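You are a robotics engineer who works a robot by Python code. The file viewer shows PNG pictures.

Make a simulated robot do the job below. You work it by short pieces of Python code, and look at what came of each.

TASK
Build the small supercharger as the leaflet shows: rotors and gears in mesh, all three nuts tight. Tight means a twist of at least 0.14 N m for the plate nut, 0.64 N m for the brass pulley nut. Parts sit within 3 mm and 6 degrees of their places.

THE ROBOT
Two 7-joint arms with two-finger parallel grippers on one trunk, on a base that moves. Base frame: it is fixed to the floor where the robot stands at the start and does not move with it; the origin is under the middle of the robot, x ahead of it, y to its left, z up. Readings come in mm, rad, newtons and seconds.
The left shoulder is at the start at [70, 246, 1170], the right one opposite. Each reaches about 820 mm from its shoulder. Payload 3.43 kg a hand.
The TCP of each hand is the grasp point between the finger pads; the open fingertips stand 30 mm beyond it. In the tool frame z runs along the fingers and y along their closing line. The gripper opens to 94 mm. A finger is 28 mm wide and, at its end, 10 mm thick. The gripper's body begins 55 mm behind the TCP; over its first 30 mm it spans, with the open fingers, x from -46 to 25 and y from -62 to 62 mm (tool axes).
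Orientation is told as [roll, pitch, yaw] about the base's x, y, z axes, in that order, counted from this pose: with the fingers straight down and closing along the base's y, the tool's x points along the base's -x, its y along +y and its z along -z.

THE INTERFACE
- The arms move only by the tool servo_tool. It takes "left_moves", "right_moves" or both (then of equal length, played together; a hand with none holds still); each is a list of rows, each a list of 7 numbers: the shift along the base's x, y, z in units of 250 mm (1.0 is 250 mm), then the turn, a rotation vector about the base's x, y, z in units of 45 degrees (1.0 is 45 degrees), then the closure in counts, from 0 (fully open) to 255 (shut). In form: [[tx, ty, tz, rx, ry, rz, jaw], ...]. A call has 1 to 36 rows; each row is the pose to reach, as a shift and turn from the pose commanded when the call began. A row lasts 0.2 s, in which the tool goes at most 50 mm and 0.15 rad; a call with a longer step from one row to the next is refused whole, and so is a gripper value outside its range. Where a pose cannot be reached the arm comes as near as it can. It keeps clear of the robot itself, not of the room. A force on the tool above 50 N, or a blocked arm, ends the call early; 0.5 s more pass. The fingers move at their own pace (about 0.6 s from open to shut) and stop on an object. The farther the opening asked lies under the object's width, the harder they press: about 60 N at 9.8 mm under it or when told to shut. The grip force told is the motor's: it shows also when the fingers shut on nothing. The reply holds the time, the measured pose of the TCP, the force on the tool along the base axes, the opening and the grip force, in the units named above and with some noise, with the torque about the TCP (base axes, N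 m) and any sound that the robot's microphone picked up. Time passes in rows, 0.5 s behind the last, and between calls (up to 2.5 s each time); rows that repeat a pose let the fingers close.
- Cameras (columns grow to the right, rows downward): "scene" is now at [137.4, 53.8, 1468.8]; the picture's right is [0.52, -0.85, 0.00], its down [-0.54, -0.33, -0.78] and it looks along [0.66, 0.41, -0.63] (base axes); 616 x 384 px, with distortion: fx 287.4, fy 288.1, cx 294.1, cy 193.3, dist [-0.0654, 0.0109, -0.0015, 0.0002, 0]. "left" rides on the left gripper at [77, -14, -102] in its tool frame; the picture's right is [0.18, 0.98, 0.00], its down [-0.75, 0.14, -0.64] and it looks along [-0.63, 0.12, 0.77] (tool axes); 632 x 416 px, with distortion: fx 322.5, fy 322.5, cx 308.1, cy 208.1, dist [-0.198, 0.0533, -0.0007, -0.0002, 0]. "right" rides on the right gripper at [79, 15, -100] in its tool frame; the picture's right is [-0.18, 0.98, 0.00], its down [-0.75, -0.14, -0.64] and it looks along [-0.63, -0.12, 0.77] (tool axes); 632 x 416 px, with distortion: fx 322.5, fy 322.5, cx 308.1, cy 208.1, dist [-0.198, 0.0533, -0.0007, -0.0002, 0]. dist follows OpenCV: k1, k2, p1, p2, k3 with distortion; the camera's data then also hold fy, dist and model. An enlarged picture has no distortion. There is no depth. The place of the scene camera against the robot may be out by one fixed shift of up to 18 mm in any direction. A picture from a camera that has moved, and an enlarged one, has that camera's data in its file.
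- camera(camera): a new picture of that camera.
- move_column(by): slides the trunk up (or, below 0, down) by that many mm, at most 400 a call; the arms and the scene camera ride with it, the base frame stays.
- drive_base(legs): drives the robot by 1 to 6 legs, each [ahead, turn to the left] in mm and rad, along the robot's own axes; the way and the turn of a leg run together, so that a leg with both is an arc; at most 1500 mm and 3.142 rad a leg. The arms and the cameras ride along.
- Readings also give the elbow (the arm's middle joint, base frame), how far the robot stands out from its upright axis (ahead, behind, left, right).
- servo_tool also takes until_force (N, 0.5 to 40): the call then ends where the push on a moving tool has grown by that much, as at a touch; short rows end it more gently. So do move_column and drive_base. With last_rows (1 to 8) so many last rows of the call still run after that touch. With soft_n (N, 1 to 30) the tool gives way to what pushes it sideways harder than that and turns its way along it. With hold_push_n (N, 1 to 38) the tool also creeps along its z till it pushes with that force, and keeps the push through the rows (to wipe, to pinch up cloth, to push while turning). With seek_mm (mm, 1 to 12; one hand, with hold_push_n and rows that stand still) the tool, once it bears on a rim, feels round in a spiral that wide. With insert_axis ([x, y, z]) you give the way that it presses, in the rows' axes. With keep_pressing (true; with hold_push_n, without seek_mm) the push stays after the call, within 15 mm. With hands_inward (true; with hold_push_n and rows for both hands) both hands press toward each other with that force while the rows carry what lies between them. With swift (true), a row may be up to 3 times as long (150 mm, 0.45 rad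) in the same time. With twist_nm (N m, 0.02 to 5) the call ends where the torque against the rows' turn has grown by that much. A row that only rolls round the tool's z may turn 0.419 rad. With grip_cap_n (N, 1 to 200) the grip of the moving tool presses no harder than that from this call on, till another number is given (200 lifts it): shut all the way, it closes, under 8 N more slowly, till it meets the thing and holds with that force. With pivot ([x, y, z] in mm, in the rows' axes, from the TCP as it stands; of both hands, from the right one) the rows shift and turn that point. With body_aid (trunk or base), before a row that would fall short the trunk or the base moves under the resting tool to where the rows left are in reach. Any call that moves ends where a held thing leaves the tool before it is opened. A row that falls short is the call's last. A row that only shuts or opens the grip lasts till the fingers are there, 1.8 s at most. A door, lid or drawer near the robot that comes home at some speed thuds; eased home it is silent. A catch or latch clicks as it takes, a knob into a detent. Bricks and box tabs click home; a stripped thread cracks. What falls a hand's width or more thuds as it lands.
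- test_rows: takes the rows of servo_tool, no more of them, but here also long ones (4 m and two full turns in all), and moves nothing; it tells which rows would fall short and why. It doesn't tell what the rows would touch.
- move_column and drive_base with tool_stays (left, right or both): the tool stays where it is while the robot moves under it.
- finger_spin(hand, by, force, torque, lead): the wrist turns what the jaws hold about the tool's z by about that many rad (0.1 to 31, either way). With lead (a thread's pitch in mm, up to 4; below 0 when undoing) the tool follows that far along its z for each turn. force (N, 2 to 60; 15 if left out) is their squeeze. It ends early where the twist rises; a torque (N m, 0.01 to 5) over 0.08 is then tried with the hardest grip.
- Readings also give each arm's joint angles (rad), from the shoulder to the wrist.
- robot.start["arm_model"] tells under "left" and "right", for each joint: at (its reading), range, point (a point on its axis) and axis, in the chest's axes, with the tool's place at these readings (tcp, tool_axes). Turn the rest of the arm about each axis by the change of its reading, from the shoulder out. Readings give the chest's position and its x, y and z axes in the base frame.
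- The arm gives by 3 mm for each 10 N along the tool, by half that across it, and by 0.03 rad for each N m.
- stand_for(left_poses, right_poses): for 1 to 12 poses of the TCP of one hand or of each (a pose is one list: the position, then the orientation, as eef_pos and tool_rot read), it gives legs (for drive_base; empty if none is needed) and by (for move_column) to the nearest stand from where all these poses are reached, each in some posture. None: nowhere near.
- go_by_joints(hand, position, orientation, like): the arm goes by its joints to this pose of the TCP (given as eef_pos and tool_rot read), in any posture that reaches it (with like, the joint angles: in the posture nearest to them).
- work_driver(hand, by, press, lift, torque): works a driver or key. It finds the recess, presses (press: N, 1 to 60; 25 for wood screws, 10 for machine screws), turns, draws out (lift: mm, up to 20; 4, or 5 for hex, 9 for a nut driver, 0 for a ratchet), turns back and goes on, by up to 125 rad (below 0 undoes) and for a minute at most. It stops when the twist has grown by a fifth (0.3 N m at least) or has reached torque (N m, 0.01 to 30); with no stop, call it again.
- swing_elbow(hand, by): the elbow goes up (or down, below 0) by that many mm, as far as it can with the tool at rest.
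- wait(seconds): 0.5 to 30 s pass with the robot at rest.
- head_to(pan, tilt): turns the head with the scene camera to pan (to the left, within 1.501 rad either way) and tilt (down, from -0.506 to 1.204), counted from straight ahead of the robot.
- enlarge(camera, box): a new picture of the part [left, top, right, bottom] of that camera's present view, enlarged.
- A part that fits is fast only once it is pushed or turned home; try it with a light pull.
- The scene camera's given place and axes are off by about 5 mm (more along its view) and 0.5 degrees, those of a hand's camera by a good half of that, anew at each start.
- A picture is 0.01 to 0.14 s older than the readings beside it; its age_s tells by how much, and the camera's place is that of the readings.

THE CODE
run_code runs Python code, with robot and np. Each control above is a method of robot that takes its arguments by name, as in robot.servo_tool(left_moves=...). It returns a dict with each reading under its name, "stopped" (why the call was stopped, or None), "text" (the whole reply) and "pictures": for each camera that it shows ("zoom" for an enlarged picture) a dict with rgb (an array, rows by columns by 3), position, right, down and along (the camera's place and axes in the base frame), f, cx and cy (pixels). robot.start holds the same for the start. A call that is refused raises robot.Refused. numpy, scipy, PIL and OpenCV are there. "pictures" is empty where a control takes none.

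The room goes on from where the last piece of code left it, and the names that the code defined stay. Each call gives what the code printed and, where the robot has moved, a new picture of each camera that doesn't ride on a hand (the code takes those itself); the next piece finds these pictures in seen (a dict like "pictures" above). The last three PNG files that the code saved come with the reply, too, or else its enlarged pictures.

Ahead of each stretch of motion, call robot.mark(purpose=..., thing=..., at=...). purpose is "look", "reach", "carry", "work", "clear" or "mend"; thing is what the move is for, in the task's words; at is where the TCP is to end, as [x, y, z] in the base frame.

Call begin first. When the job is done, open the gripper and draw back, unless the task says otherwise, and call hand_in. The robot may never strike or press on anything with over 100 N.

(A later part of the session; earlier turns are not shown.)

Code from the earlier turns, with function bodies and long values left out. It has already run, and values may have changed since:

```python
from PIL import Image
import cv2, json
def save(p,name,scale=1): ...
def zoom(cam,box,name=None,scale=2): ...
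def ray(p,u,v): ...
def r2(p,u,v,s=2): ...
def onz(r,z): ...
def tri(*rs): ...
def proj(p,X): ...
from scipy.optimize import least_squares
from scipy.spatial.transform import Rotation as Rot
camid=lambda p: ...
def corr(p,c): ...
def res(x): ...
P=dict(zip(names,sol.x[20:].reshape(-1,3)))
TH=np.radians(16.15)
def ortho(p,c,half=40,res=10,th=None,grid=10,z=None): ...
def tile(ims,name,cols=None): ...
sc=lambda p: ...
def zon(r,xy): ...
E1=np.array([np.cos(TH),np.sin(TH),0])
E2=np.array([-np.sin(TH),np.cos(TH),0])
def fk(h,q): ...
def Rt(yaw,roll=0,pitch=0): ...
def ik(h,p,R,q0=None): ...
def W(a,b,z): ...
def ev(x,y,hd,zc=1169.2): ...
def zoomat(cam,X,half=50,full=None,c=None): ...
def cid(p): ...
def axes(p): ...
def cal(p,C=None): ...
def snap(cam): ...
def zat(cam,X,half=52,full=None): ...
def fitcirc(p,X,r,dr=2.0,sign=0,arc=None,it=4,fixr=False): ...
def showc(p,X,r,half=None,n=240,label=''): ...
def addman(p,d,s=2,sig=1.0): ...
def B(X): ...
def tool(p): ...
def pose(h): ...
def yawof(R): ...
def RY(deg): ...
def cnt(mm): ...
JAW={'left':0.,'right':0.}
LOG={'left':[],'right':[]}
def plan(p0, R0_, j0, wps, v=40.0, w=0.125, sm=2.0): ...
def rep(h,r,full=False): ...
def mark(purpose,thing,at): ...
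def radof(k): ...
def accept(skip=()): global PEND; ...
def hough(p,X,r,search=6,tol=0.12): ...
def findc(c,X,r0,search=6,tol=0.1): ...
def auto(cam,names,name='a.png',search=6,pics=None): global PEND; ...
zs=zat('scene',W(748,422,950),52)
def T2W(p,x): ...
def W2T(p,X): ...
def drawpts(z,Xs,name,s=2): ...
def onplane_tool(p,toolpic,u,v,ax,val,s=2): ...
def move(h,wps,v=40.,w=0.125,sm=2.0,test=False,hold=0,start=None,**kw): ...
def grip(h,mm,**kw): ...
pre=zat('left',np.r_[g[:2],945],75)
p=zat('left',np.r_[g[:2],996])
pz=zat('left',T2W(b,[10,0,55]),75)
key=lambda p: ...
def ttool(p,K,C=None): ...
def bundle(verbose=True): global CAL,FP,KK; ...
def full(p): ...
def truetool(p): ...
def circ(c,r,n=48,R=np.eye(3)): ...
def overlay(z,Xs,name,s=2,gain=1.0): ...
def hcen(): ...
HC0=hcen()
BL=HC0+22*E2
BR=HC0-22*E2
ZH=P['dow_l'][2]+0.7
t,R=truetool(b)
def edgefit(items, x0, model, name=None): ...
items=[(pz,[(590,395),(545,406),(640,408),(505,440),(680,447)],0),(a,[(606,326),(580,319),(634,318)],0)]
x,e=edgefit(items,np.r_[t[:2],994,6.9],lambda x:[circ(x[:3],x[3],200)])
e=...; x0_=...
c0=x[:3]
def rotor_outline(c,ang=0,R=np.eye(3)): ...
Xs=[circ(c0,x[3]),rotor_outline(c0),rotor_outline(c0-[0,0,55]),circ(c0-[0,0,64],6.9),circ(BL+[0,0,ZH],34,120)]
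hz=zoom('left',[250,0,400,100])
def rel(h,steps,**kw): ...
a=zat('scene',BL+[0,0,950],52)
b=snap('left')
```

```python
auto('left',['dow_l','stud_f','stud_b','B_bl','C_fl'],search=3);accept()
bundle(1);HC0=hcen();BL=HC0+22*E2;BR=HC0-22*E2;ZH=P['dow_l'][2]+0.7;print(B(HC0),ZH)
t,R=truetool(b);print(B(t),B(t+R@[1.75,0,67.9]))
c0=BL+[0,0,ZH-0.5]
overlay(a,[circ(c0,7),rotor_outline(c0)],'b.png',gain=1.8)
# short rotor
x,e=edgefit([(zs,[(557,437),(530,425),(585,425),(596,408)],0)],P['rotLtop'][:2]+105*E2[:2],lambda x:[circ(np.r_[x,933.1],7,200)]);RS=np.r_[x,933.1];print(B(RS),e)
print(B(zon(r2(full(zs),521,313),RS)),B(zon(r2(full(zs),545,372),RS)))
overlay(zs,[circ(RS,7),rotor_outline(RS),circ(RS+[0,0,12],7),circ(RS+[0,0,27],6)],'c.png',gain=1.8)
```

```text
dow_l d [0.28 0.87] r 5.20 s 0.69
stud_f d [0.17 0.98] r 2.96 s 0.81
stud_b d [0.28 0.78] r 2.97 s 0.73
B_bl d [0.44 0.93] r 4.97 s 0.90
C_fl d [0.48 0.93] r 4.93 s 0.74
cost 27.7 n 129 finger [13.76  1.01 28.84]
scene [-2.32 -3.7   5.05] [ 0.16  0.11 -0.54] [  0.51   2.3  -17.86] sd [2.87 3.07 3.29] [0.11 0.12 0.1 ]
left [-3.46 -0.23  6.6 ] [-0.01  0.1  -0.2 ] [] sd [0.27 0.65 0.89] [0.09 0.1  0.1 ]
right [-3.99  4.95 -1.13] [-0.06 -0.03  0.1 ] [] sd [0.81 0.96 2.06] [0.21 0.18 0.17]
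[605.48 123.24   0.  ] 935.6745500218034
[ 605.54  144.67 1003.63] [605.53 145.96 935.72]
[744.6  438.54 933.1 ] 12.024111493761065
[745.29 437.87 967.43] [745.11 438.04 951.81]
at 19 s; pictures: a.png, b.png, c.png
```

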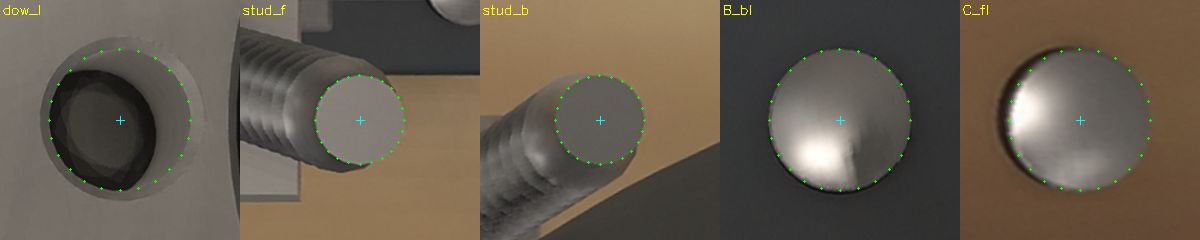

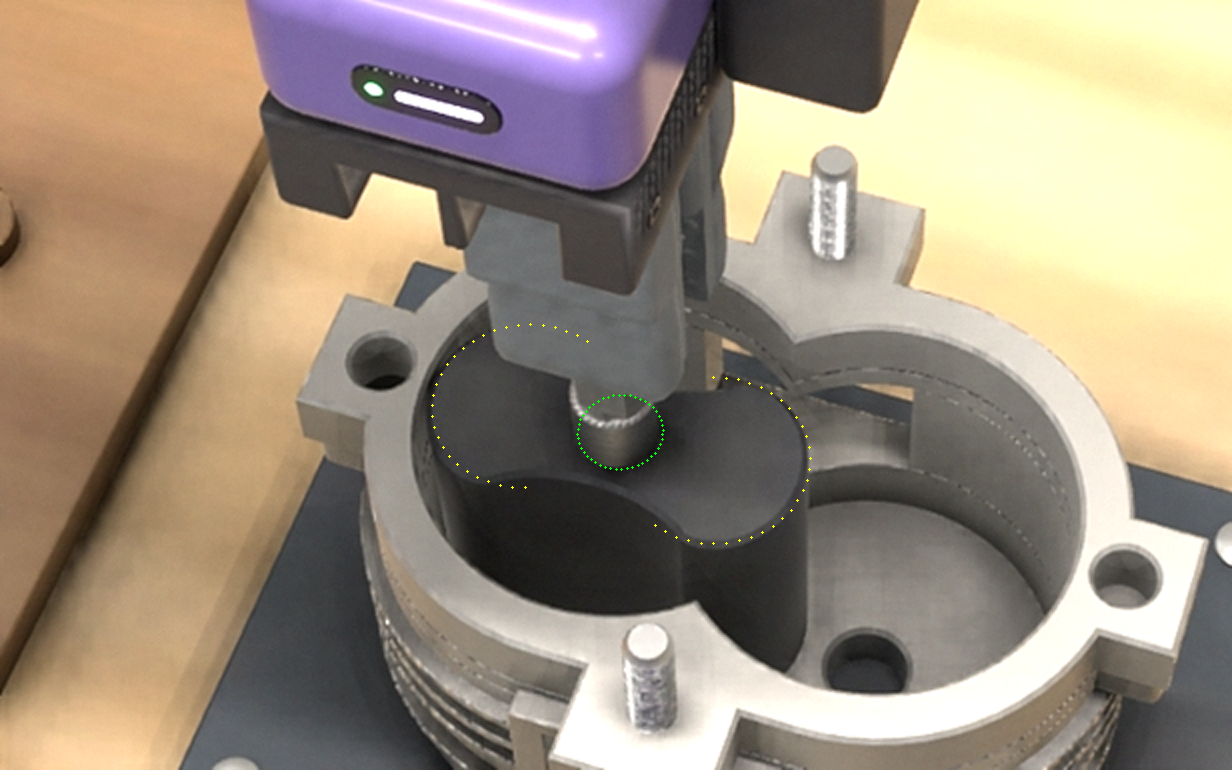

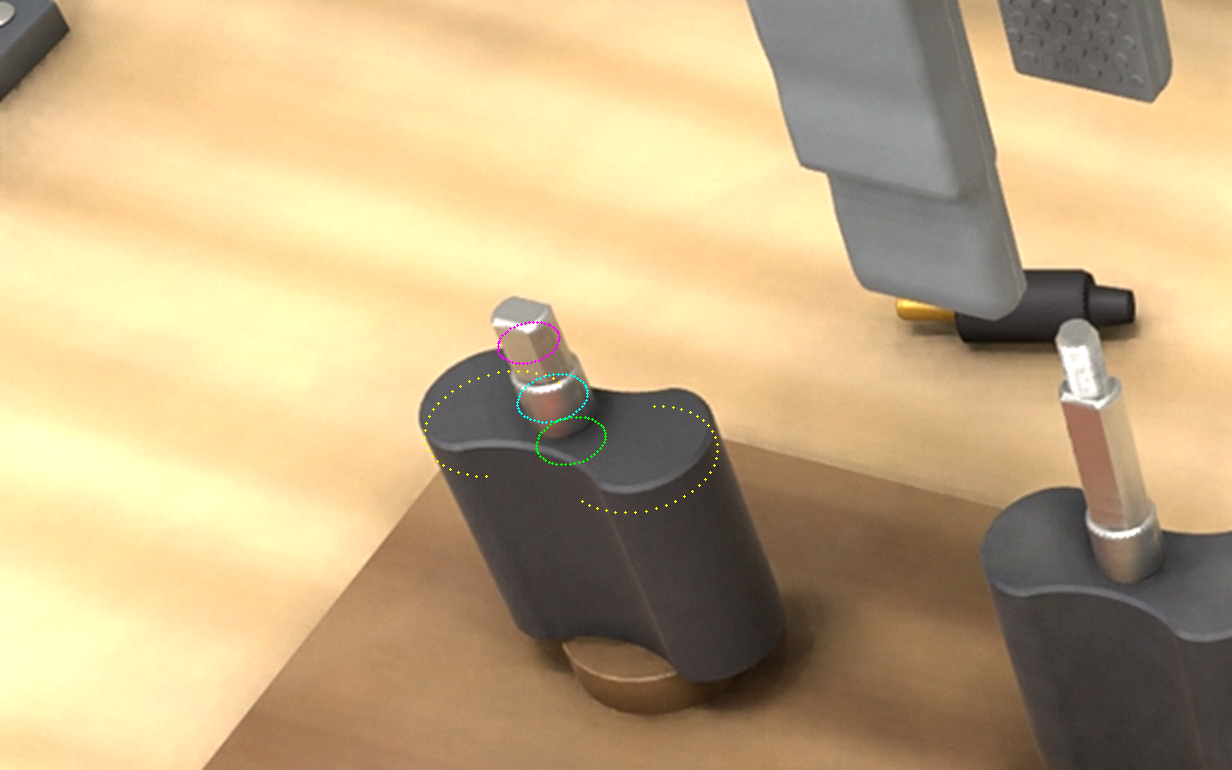

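```python
x,e=edgefit([(zs,[(557,437),(530,425),(585,425),(596,408)],0)],W(750.6,444,0)[:2],lambda x:[circ(np.r_[x,933.1],7,200)]);RS=np.r_[x,933.1];print(B(RS),e)
print(B(zon(r2(full(zs),521,313),RS)),B(zon(r2(full(zs),545,372),RS)))
p0,_=pose('left')
mark('clear','long rotor',p0+[0,0,45])
r=move('left',[(p0,None,cnt(26)),(p0+[0,0,8],None,None,8)],sm=1)
tg=np.r_[RS[:2],1010]
mark('reach','short rotor',np.r_[RS[:2],977])
r=move('left',[(p0+[0,0,50],None,None,30),(tg+[0,0,40]-20*E2-10*E1,RY(-90),cnt(32)),(tg,RY(-90),None,25)])
b=snap('left');save(b,'b.png',2)
a=zat('scene',BL+[0,0,950],52);c0=BL+[0,0,ZH-0.5];overlay(a,[circ(c0,7),rotor_outline(c0),circ(c0+[0,0,62],3)],'a.png',gain=1.5)
```

```text
[751.29 444.56 933.1 ] 0.674517217552169
[751.56 444.29 960.22] [751.38 444.47 944.36]
left t 19.8 tcp [ 603.74  145.37 1012.51] yaw -90.09 tilt [ 0.24 -0.33] F [-1.08  0.21  0.3 ] T [-0.   -0.01  0.02] open 26.4 grip 0.0 stopped None
    left joints allow a turn about the tool's z of: [5.236, -1.571]
left t 23.0 tcp [ 752.07  444.47 1010.32] yaw -89.72 tilt [ 0.   -0.01] F [ 0.77 -0.22  0.4 ] T [ 0.03 -0.02  0.01] open 31.4 grip 0.0 stopped None
    left joints allow a turn about the tool's z of: [4.189, -1.745]
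at 23 s; pictures: scene, b.png, a.png
```

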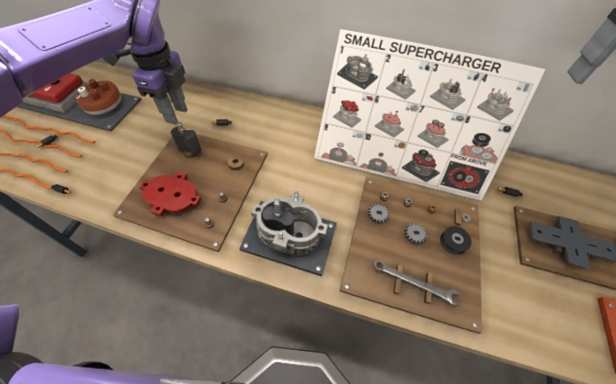

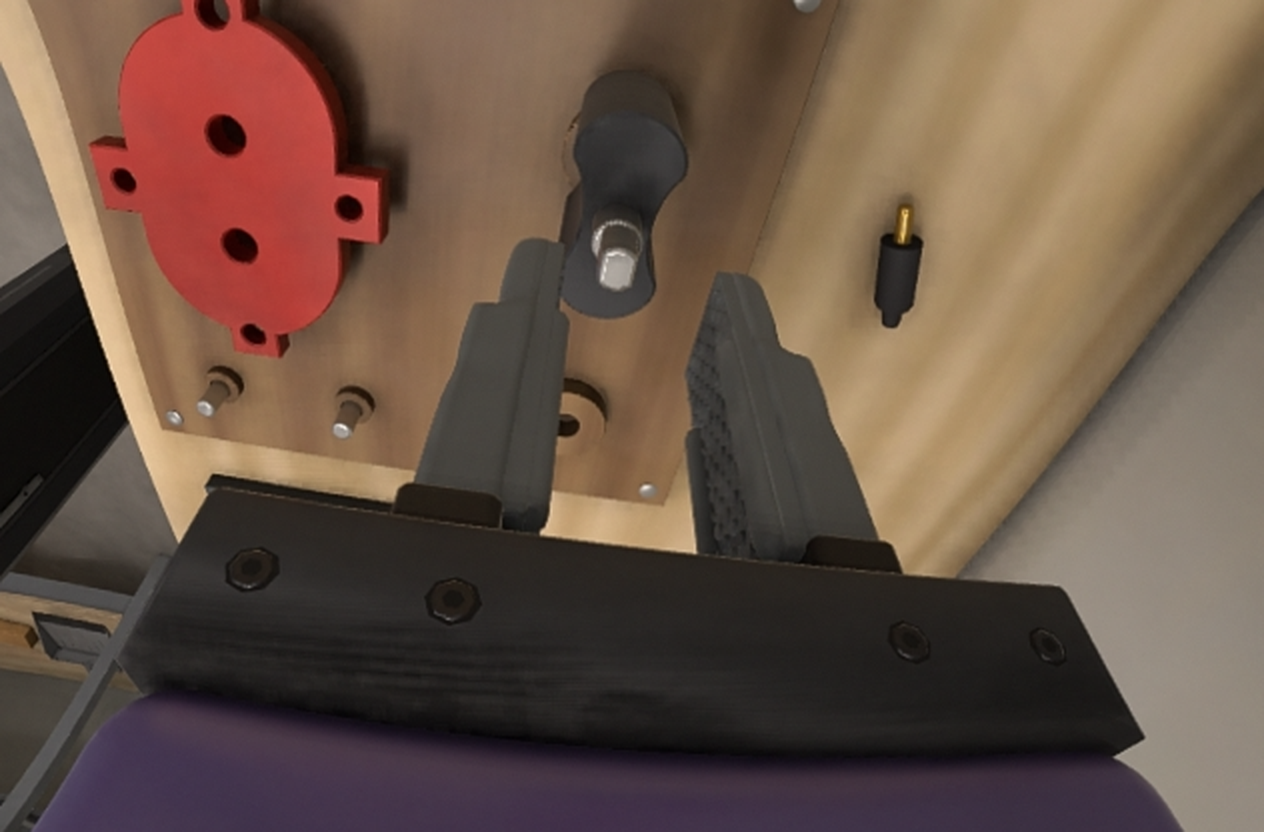

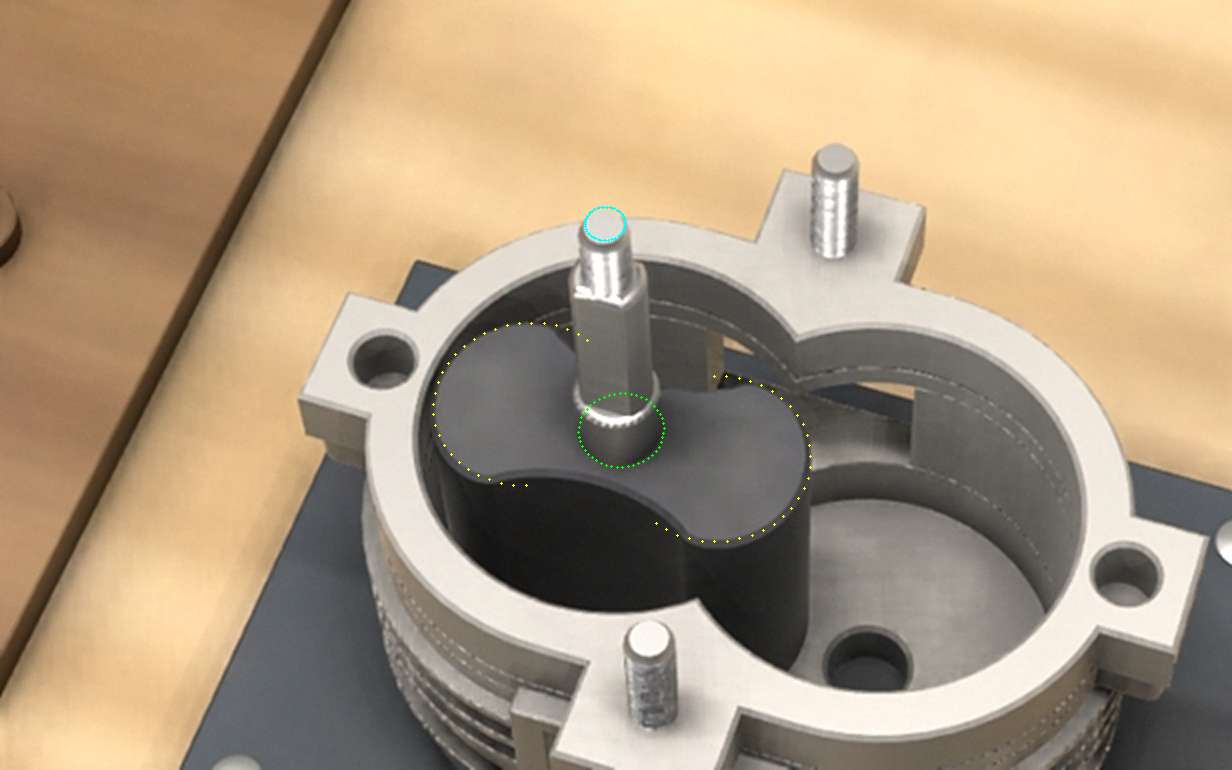

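```python
auto('left',['pl_cl','pl_cr','pl_f','pl_b','pl_r','A_fr','A_br','pin1','pin2'],search=3);accept();bundle(2)
t,R=truetool(b);print(B(t),yawof(R))
hz=zat('left',RS+[0,0,12],52)
Image.fromarray(ortho(full(hz),RS+[0,0,27],15,24,grid=5)).save('c.png')
overlay(hz,[circ(RS,7),rotor_outline(RS),circ(RS+[0,0,11],7),circ(RS+[0,0,27],6)],'b.png',gain=1.3)
```

```text
pl_cl d [-1.35  1.39] r 7.30 s 0.87
pl_cr d [-1.31  1.32] r 7.31 s 0.88
pl_f d [-1.49  1.28] r 4.71 s 0.87
pl_b d [-1.5   1.08] r 4.70 s 0.90
pl_r d [-1.44  1.29] r 5.31 s 0.86
A_fr d [-2.27  0.14] r 4.88 s 0.65
A_br d [-1.61  0.09] r 4.97 s 0.75
pin1 d [-2.25 -0.06] r 3.41 s 0.70
pin2 d [-2.09 -0.01] r 3.45 s 0.74
cost 32.7 n 138 finger [13.75  0.99 28.77]
scene [-2.3  -3.71  4.88] [ 0.16  0.1  -0.54] [  0.51   2.27 -17.78] sd [2.85 3.05 3.26] [0.11 0.12 0.1 ]
left [-3.46 -0.2   6.67] [-0.    0.11 -0.21] [] sd [0.25 0.65 0.88] [0.08 0.1  0.09]
right [-3.99  4.98 -1.14] [-0.06 -0.03  0.1 ] [] sd [0.8  0.96 2.05] [0.21 0.18 0.17]
scene [ 146.94   13.46 1468.8 ] [-0.08  0.05  0.21] [ 0.01 -0.01  0.01]
left [ 453.55  460.73 1276.9 ] [-0.14  0.53  0.96] [ 0.02 -0.03  0.01]
scene [ 345.33   27.32 1441.  ] [-0.04  0.01 -0.09] [-0.    0.01 -0.  ]
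scene [ 345.37   27.1  1441.  ] [ 0.13 -0.04 -0.09] [-0.01 -0.01  0.01]
left [ 428.72  303.43 1276.7 ] [0.53 0.14 0.68] [ 0.05 -0.06 -0.06]
right [ 318.65 -483.62 1332.9 ] [-0.04  0.16 -0.03] [ 0.    0.01 -0.  ]
left [ 591.55  223.27 1104.7 ] [-0.02 -0.67  0.11] [-0.01  0.07  0.  ]
left [ 591.51  220.26 1162.6 ] [-0.91  0.39 -0.15] [ 0.07  0.   -0.04]
left [ 737.6   521.62 1111.9 ] [ 0.83 -0.52 -0.3 ] [-0.01 -0.11  0.1 ]
left [ 734.   392.  1162.6] [ 0.23  0.25 -0.03] [-0.02  0.01  0.06]
left [ 735.83  391.48 1079.6 ] [-0.22 -0.94 -0.74] [ 0.01 -0.    0.04]
right [ 725.13 -284.32 1332.6 ] [0.05 0.16 0.42] [ 0.02 -0.01  0.  ]
[ 753.21  443.97 1010.06] -89.62665881010231
at 23 s; pictures: a.png, c.png, b.png
```

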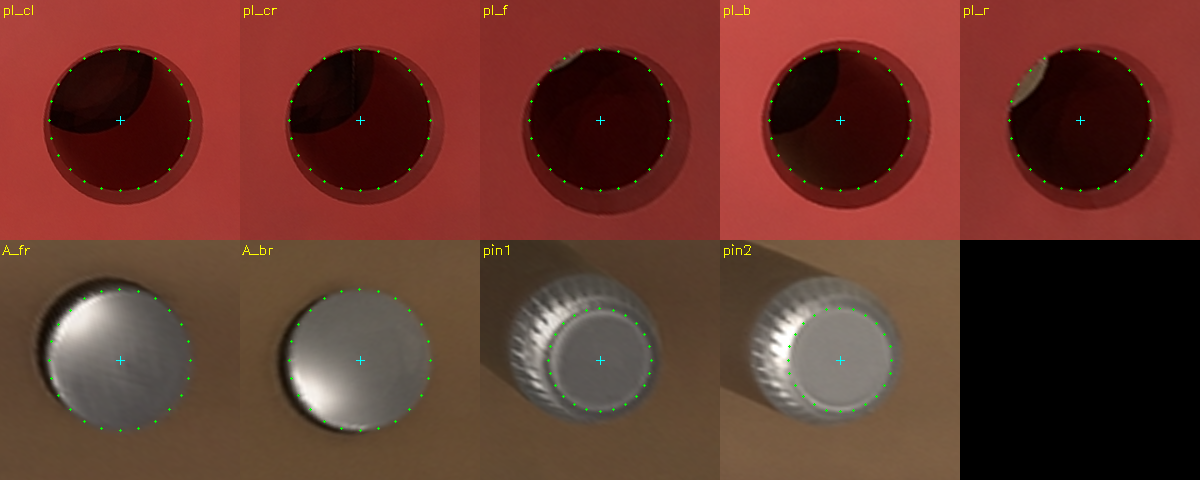

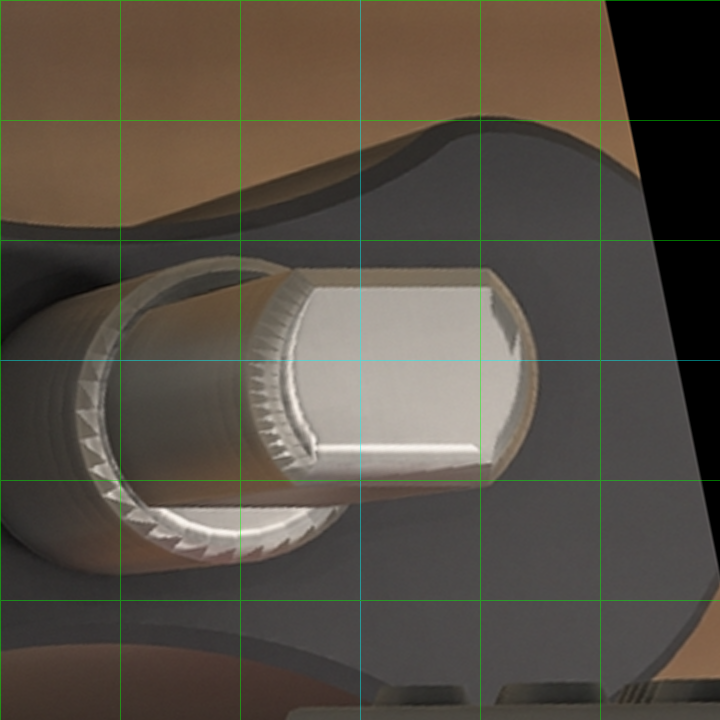

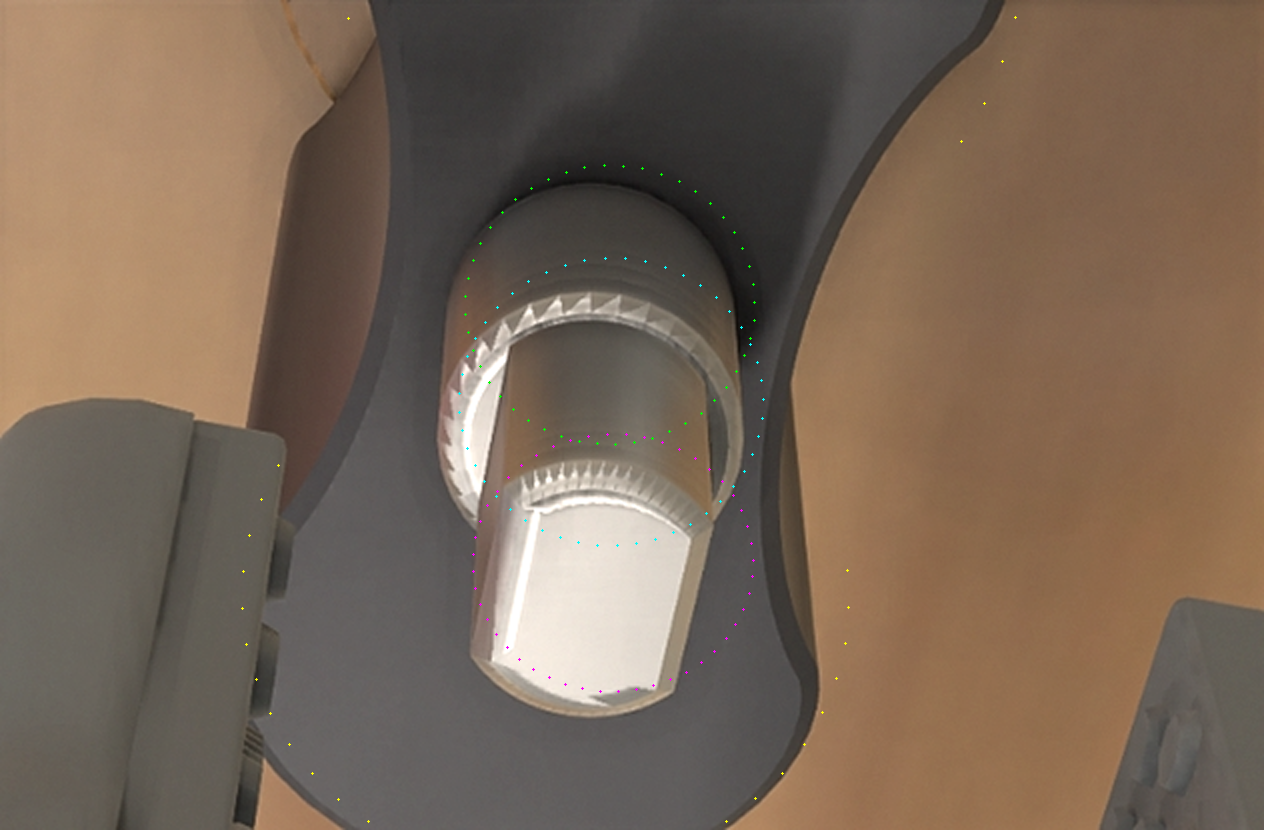

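```python
CMD={'left':(W(753.1,443.9,1009.8),RY(-89.8))}
def move(h,wps,v=40.,w=0.125,sm=2.0,test=False,hold=0,**kw):
    p0,R0_=CMD[h] if h in CMD else pose(h)
    rows,p,R,j=plan(p0,R0_,JAW[h],wps,v,w,sm);rows+=[rows[-1]]*hold
    if test:
        print(len(rows),robot.test_rows(**{h+'_moves':rows})['text']);return
    r=robot.servo_tool(**{h+'_moves':rows},**kw)
    pm,Rm=rep(h,r);JAW[h]=j
    if any(k in kw for k in('hold_push_n','soft_n')):CMD[h]=(pm,Rm)
    elif r['stopped']:
        Y=np.r_[np.zeros((1,7)),np.array(rows)];tt=np.linspace(0,len(Y)-1,2000);Yi=np.array([np.interp(tt,np.arange(len(Y)),Y[:,i]) for i in range(7)]).T
        d=np.linalg.norm(Yi[:,:3]*250+p0-pm,axis=1)+100*np.linalg.norm(Yi[:,3:6]*np.pi/4-Rot.from_matrix(Rm@R0_.T).as_rotvec(),axis=1);y=Yi[d.argmin()]
        CMD[h]=(p0+y[:3]*250,Rot.from_rotvec(y[3:6]*np.pi/4).as_matrix()@R0_)
    else:CMD[h]=(p,R)
    print('   cmd',B(CMD[h][0]),'yaw %.2f'%yawof(CMD[h][1]))
    return r
def rel(h,steps,**kw):
    p0,R0_=CMD[h];w=[]
    for s in steps:
        R=None
        if len(s)>1 and s[1] is not None:R=Rot.from_euler('z',np.radians(s[1])).as_matrix()@R0_
        w.append((p0+W(*s[0]),R,s[2] if len(s)>2 else None)+tuple(s[3:]))
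    return move(h,w,**kw)
def rep(h,r,full=False):
    p,R=pose(h);LOG[h].append(R.T@(np.array(r[h+'_eef_pos'])-p))
    tilt=np.degrees([R[:,2]@E1,R[:,2]@E2])
    print(h,'t',r['t'],'tcp',B(p),'yaw %.2f'%yawof(R),'tilt',tilt,'F',B(np.array(r[h+'_wrist_force'])),'T',B(np.array(r[h+'_ft_torque'])),'open',r[h+'_opening'],'grip',r[h+'_gripper_force'])
    known=('t:','left_','right_','trunk','robot x','stands','chest','head')
    for l in r['text'].split('\n'):
        if full or not l.startswith(known):print('   ',l)
    return p,R
RS=W(750.7,443.4,933.1)
g=np.r_[RS[:2],976.5]
r=move('left',[(g+[0,0,12],RY(-90),cnt(22),14),(g,None,cnt(20),8)])
r=grip('left',0)
gz=zat('left',RS+[0,0,15],52);save(gz,'a.png',2)
sz=zat('scene',RS+[0,0,0],52);save(sz,'b.png',2)
```

```text
left t 24.5 tcp [751.55 444.17 977.03] yaw -90.19 tilt [ 0.01 -0.1 ] F [-0.3  0.4 -1.3] T [ 0.01 -0.01 -0.03] open 20.4 grip 0.1
    left joints allow a turn about the tool's z of: [4.189, -1.745]
   cmd [750.7 443.4 976.5] yaw -90.00
left t 25.3 tcp [751.47 444.42 976.9 ] yaw -90.19 tilt [-0.02 -0.08] F [-0.51 -0.68 -0.2 ] T [-0.03  0.04 -0.01] open 8.4 grip 60.2
    left joints allow a turn about the tool's z of: [4.189, -1.745]
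at 25 s; pictures: scene, a.png, b.png
```

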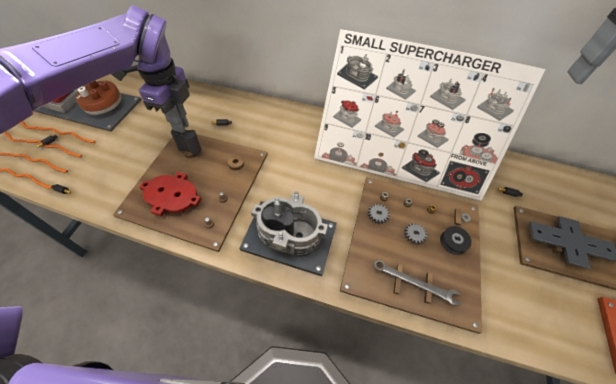

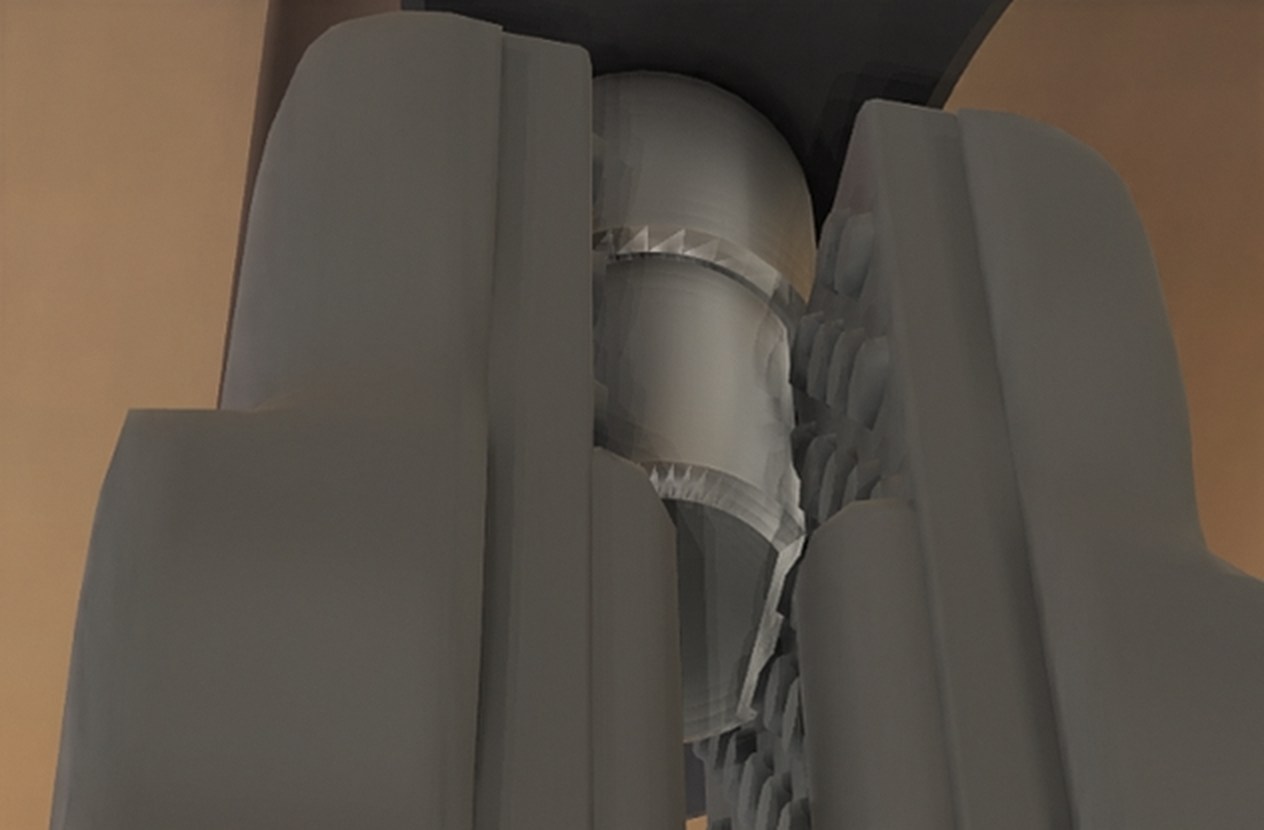

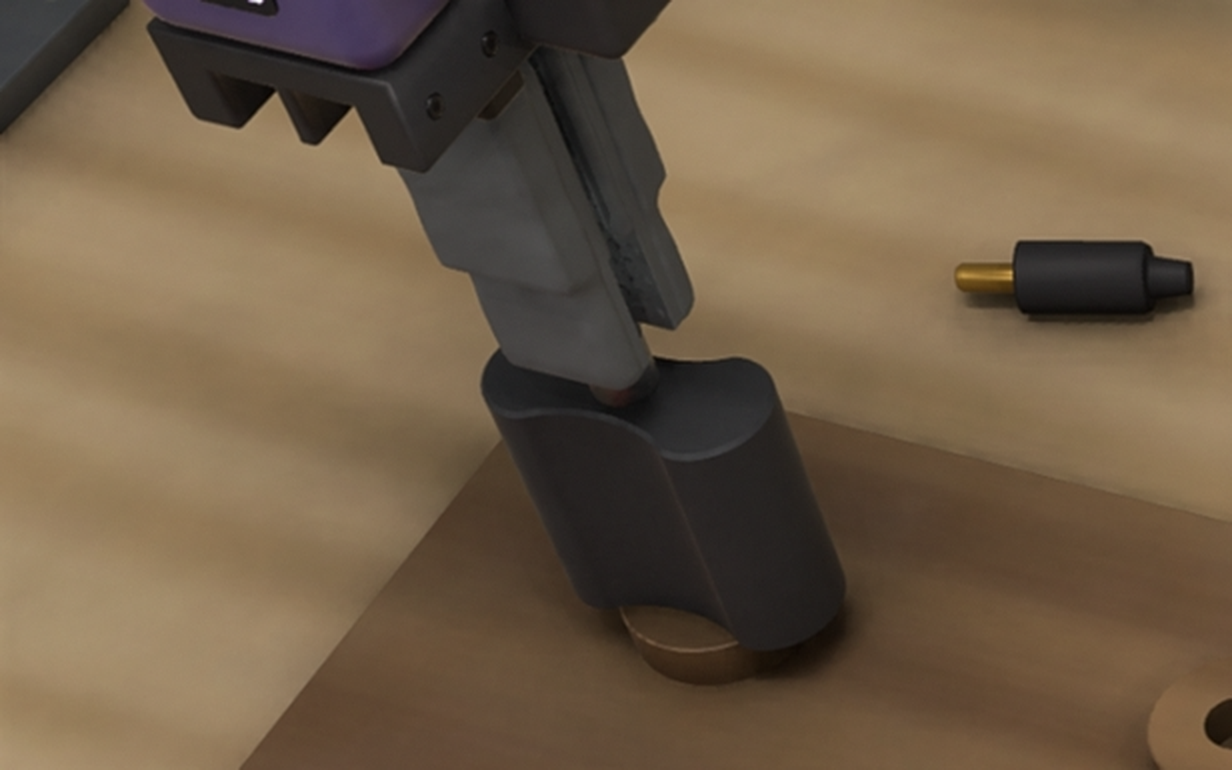

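```python
mark('carry','short rotor',BR+[0,0,978])
r=rel('left',[((0,0,22),None,None,4)],until_force=15,sm=1)
gz2=zat('left',RS+[0,0,37],52);save(gz2,'a.png',2)
sz=zat('scene',RS+[0,0,0],52);save(sz,'b.png',2)
```

```text
left t 27.2 tcp [751.62 443.97 997.42] yaw -90.22 tilt [-0.07 -0.1 ] F [-0.45  0.24 -3.9 ] T [-0.   -0.01  0.03] open 8.4 grip 59.8
    left joints allow a turn about the tool's z of: [4.189, -1.745]
   cmd [750.7 443.4 998.5] yaw -90.00
at 27 s; pictures: scene, a.png, b.png
```

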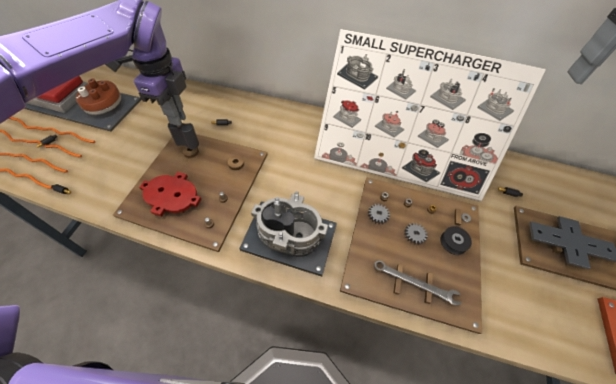

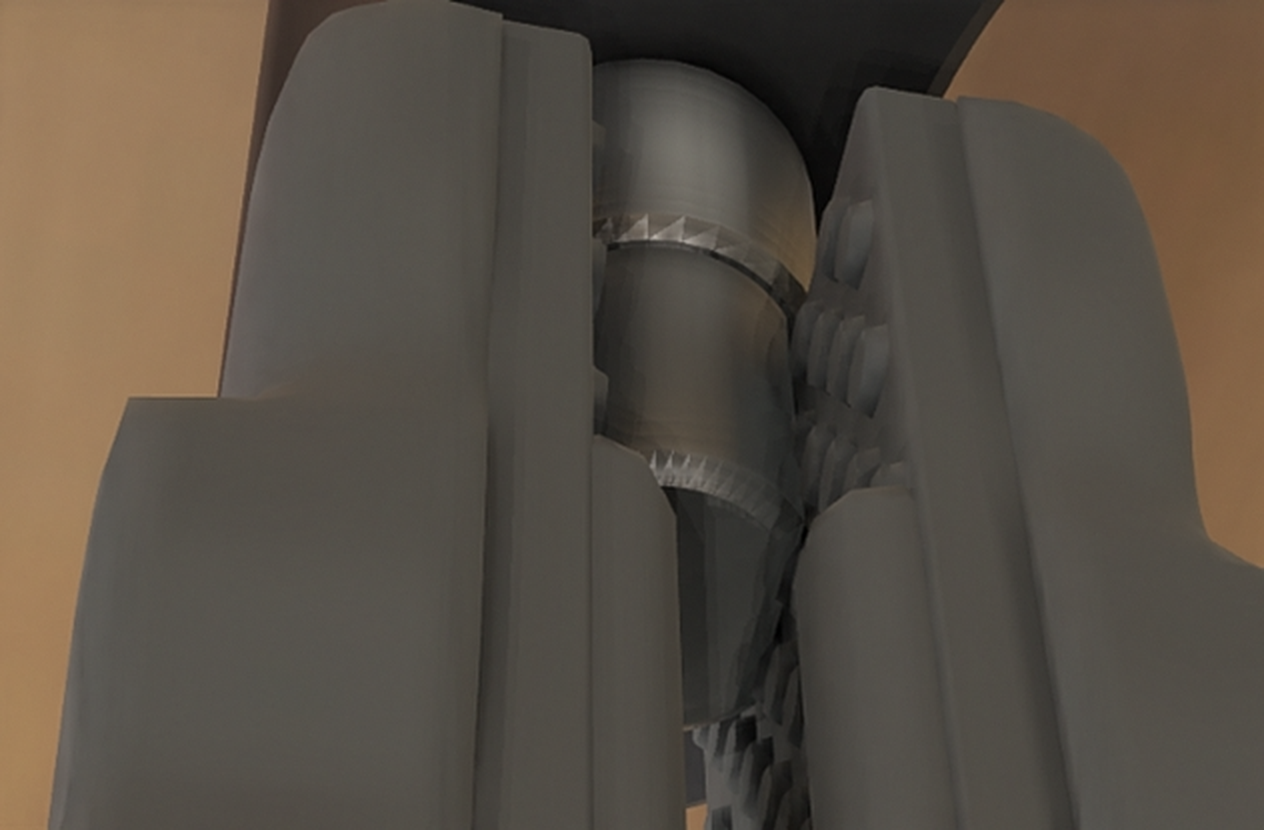

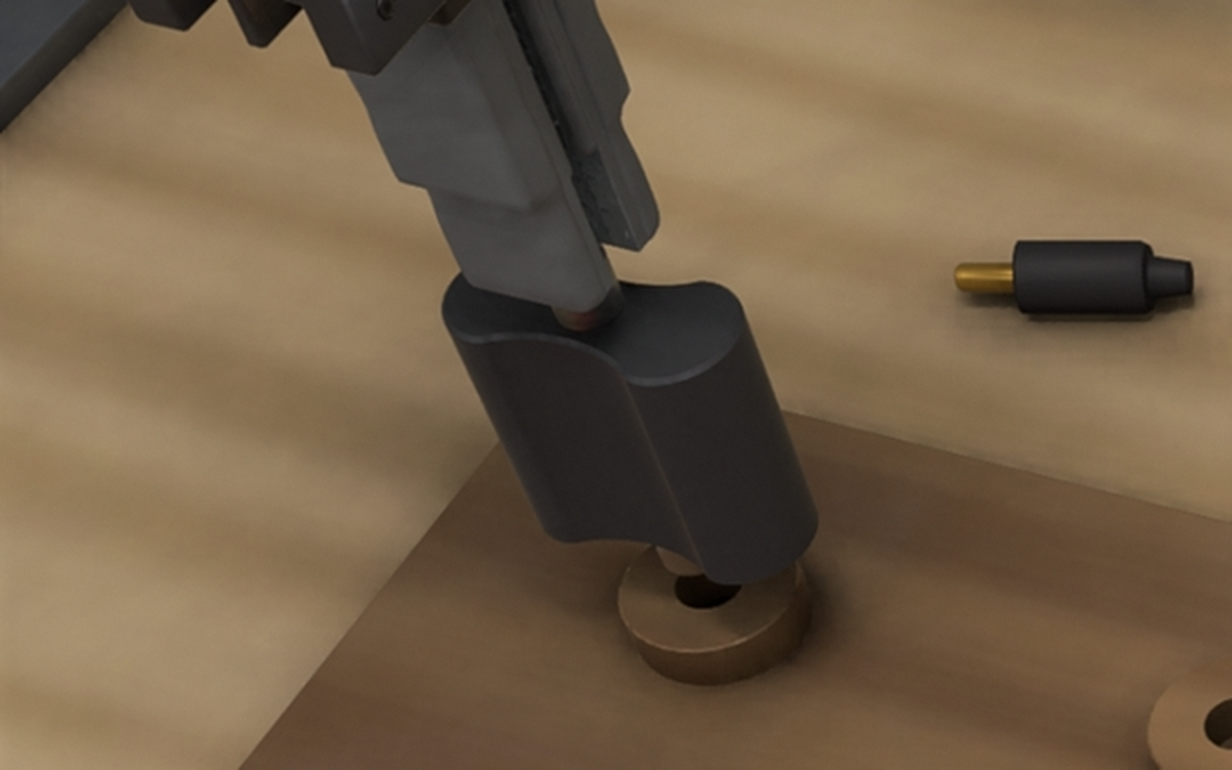

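```python
_plan=plan
def plan(*a_,**k):
    rows,p,R,j=_plan(*a_,**k)
    for x in rows:x[6]=round(x[6],1)
    return rows,p,R,j
p0=CMD['left'][0]
wps=[(p0+W(-5,-25,50),RY(-95),None,22),(W(690,150,1088),RY(-165),None,32),(W(650,102,1088),RY(-180),None,25),(BR+[0,0,1075],None,None,20),(BR+[0,0,1050],None,None,14)]
move('left',wps,test=True)
r=move('left',wps);print(r['left_joint angles'])
b=snap('left');save(b,'b.png',2)
a=zat('scene',BR+[0,0,965],52);save(a,'c.png',2)
auto('left',['stud_f','stud_b','B_fl','B_fr','dow_r','dow_l'],search=3)
```

```text
21 every row is in reach
left t 31.9 tcp [ 607.95  102.14 1050.53] yaw -180.16 tilt [0.16 0.2 ] F [ 1.18 -0.24 -3.1 ] T [ 0.   -0.03  0.  ] open 8.4 grip 59.9
    left joints allow a turn about the tool's z of: [3.665, -2.269]
   cmd [ 605.48  101.24 1050.  ] yaw -180.00
[2.061, 0.45, 1.299, 1.936, 1.468, 1.658, 0.677]
stud_f d [1.69 0.5 ] r 2.94 s 0.37
stud_b d [2.07 0.51] r 2.98 s 0.91
B_fl d [1.97 0.67] r 4.79 s 0.38
B_fr d [ 1.89 -0.09] r 4.86 s 0.50
dow_r d [2.19 0.12] r 5.21 s 0.59
dow_l d [1.97 0.62] r 5.21 s 0.78
at 32 s; pictures: scene, b.png, c.png, a.png
```

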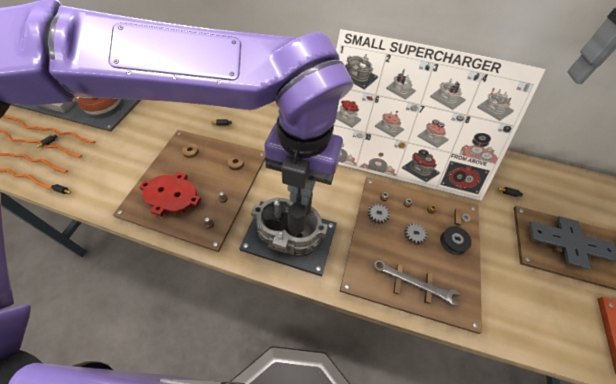

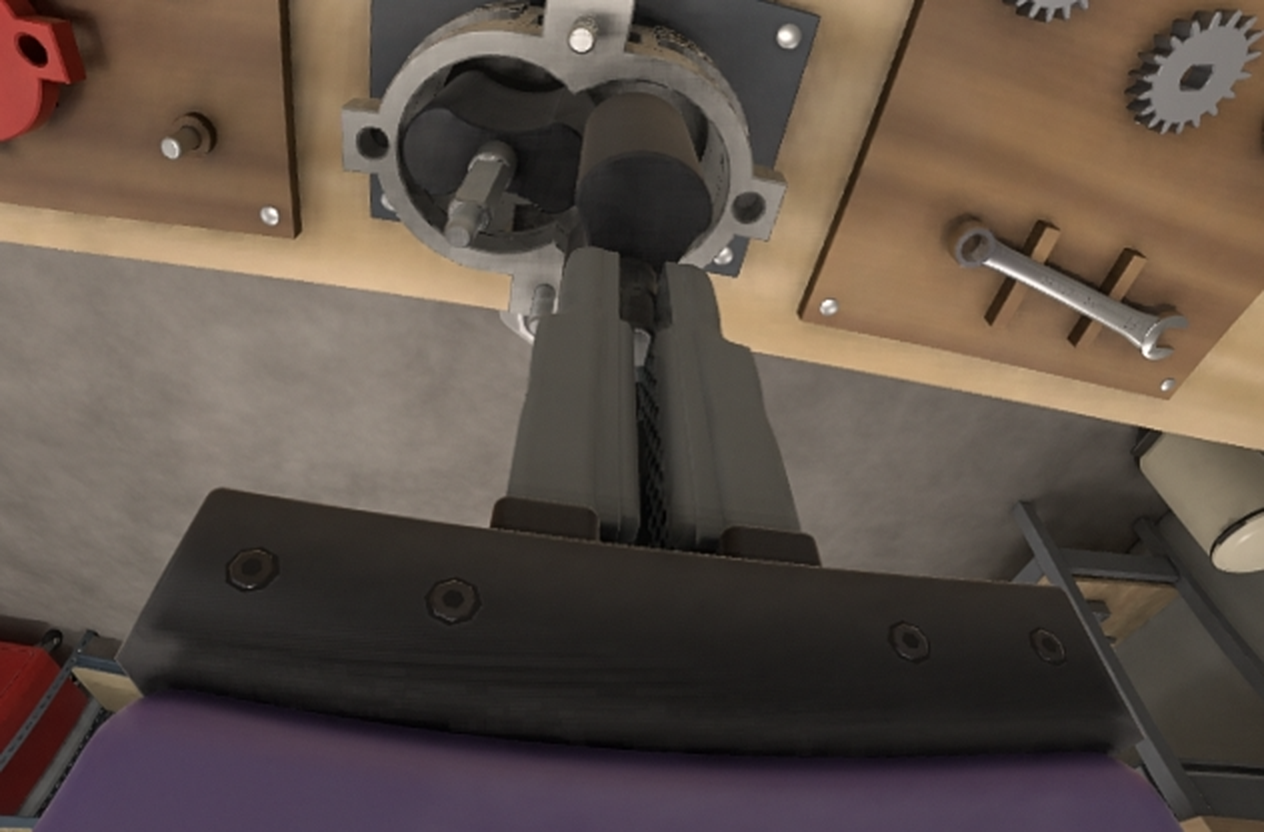

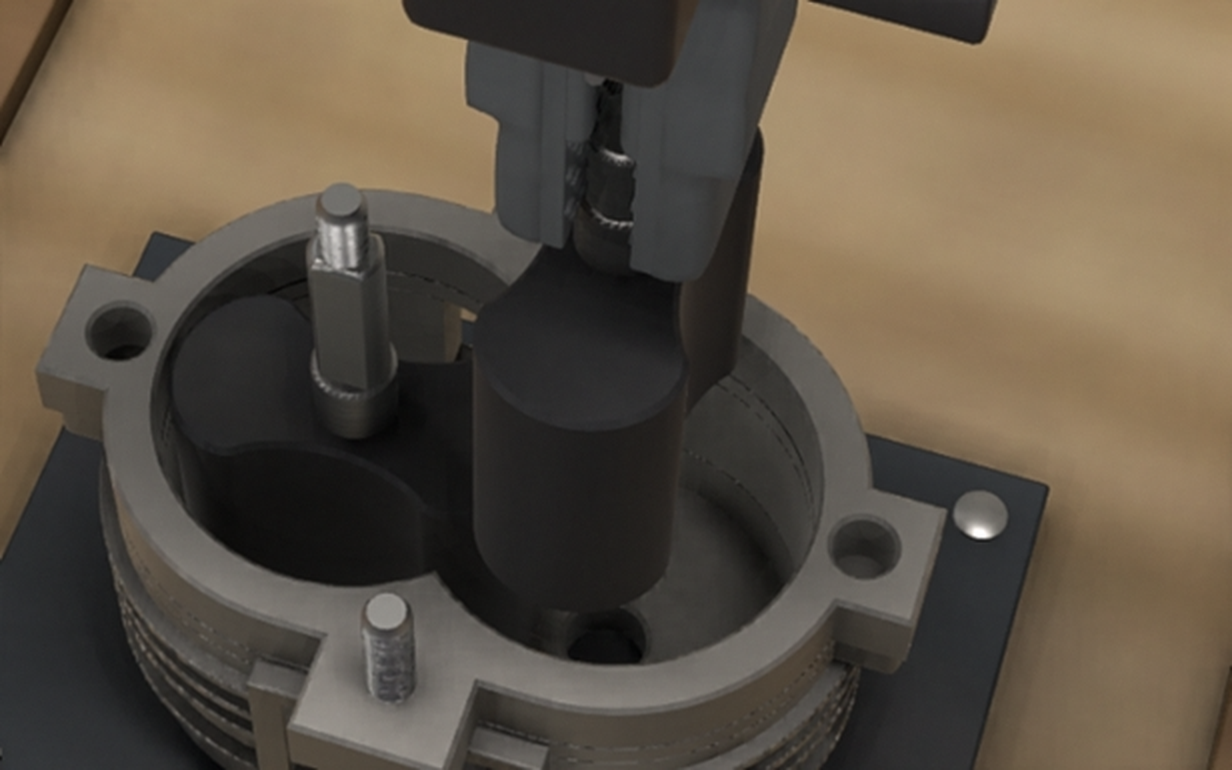

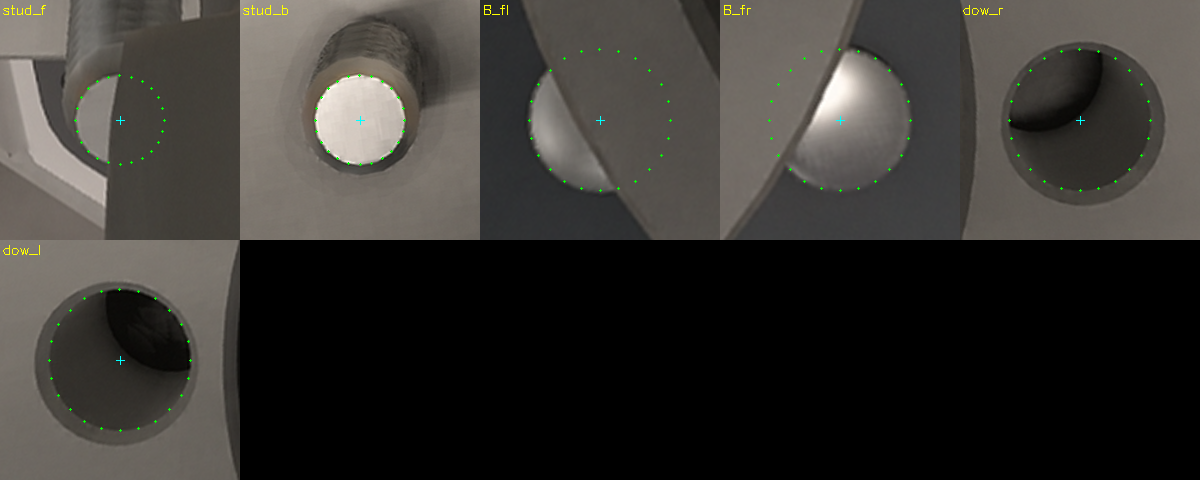

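```python
accept(skip=['B_fl']);auto('left',['B_br','A_fr','C_fl','C_fr','pin1'],search=3);accept();bundle(1)
def upd():
    global HC0,BL,BR,ZH
    HC0=hcen();BL=HC0+22*E2;BR=HC0-22*E2;ZH=P['dow_l'][2]+0.7;print('housing',B(HC0),ZH,'axis',B(P['dow_l']-P['dow_r']),B(P['stud_b']-P['stud_f']))
upd()
t,R=truetool(b);print(B(t),yawof(R))
c0=t+R@[-0.5,0,43.4]
Xs=[circ(c0,7),rotor_outline(c0,90),rotor_outline(c0-[0,0,57],90),circ(BR+[0,0,ZH],34,120)]
hz=zat('left',c0+[20,5,-20],60)
overlay(a,Xs,'b.png',gain=1.8);overlay(hz,Xs,'c.png',gain=1.8)
```

```text
B_br d [ 2.58 -0.19] r 4.94 s 0.90
A_fr d [2.06 0.6 ] r 4.87 s 0.95
C_fl d [ 1.86 -0.51] r 4.80 s 0.74
C_fr d [ 1.83 -1.77] r 4.89 s 0.66
pin1 d [1.66 1.25] r 3.73 s 0.72
cost 35.3 n 148 finger [13.71  0.96 28.79]
scene [-2.24 -4.02  5.42] [ 0.13  0.08 -0.61] [  0.73   2.15 -17.54] sd [2.84 3.04 3.32] [0.1 0.1 0.1]
left [-3.48 -0.24  6.96] [-0.    0.13 -0.26] [] sd [0.22 0.64 0.86] [0.07 0.09 0.09]
right [-4.    4.78 -0.75] [-0.11  0.02  0.11] [] sd [0.8  0.95 2.03] [0.21 0.18 0.17]
housing [605.87 123.34   0.  ] 935.7120090694332 axis [ -0.15 127.89   0.03] [91.86  0.09  0.03]
[ 606.18  101.82 1049.48] -180.18670923340477
at 32 s; pictures: a.png, b.png, c.png
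```

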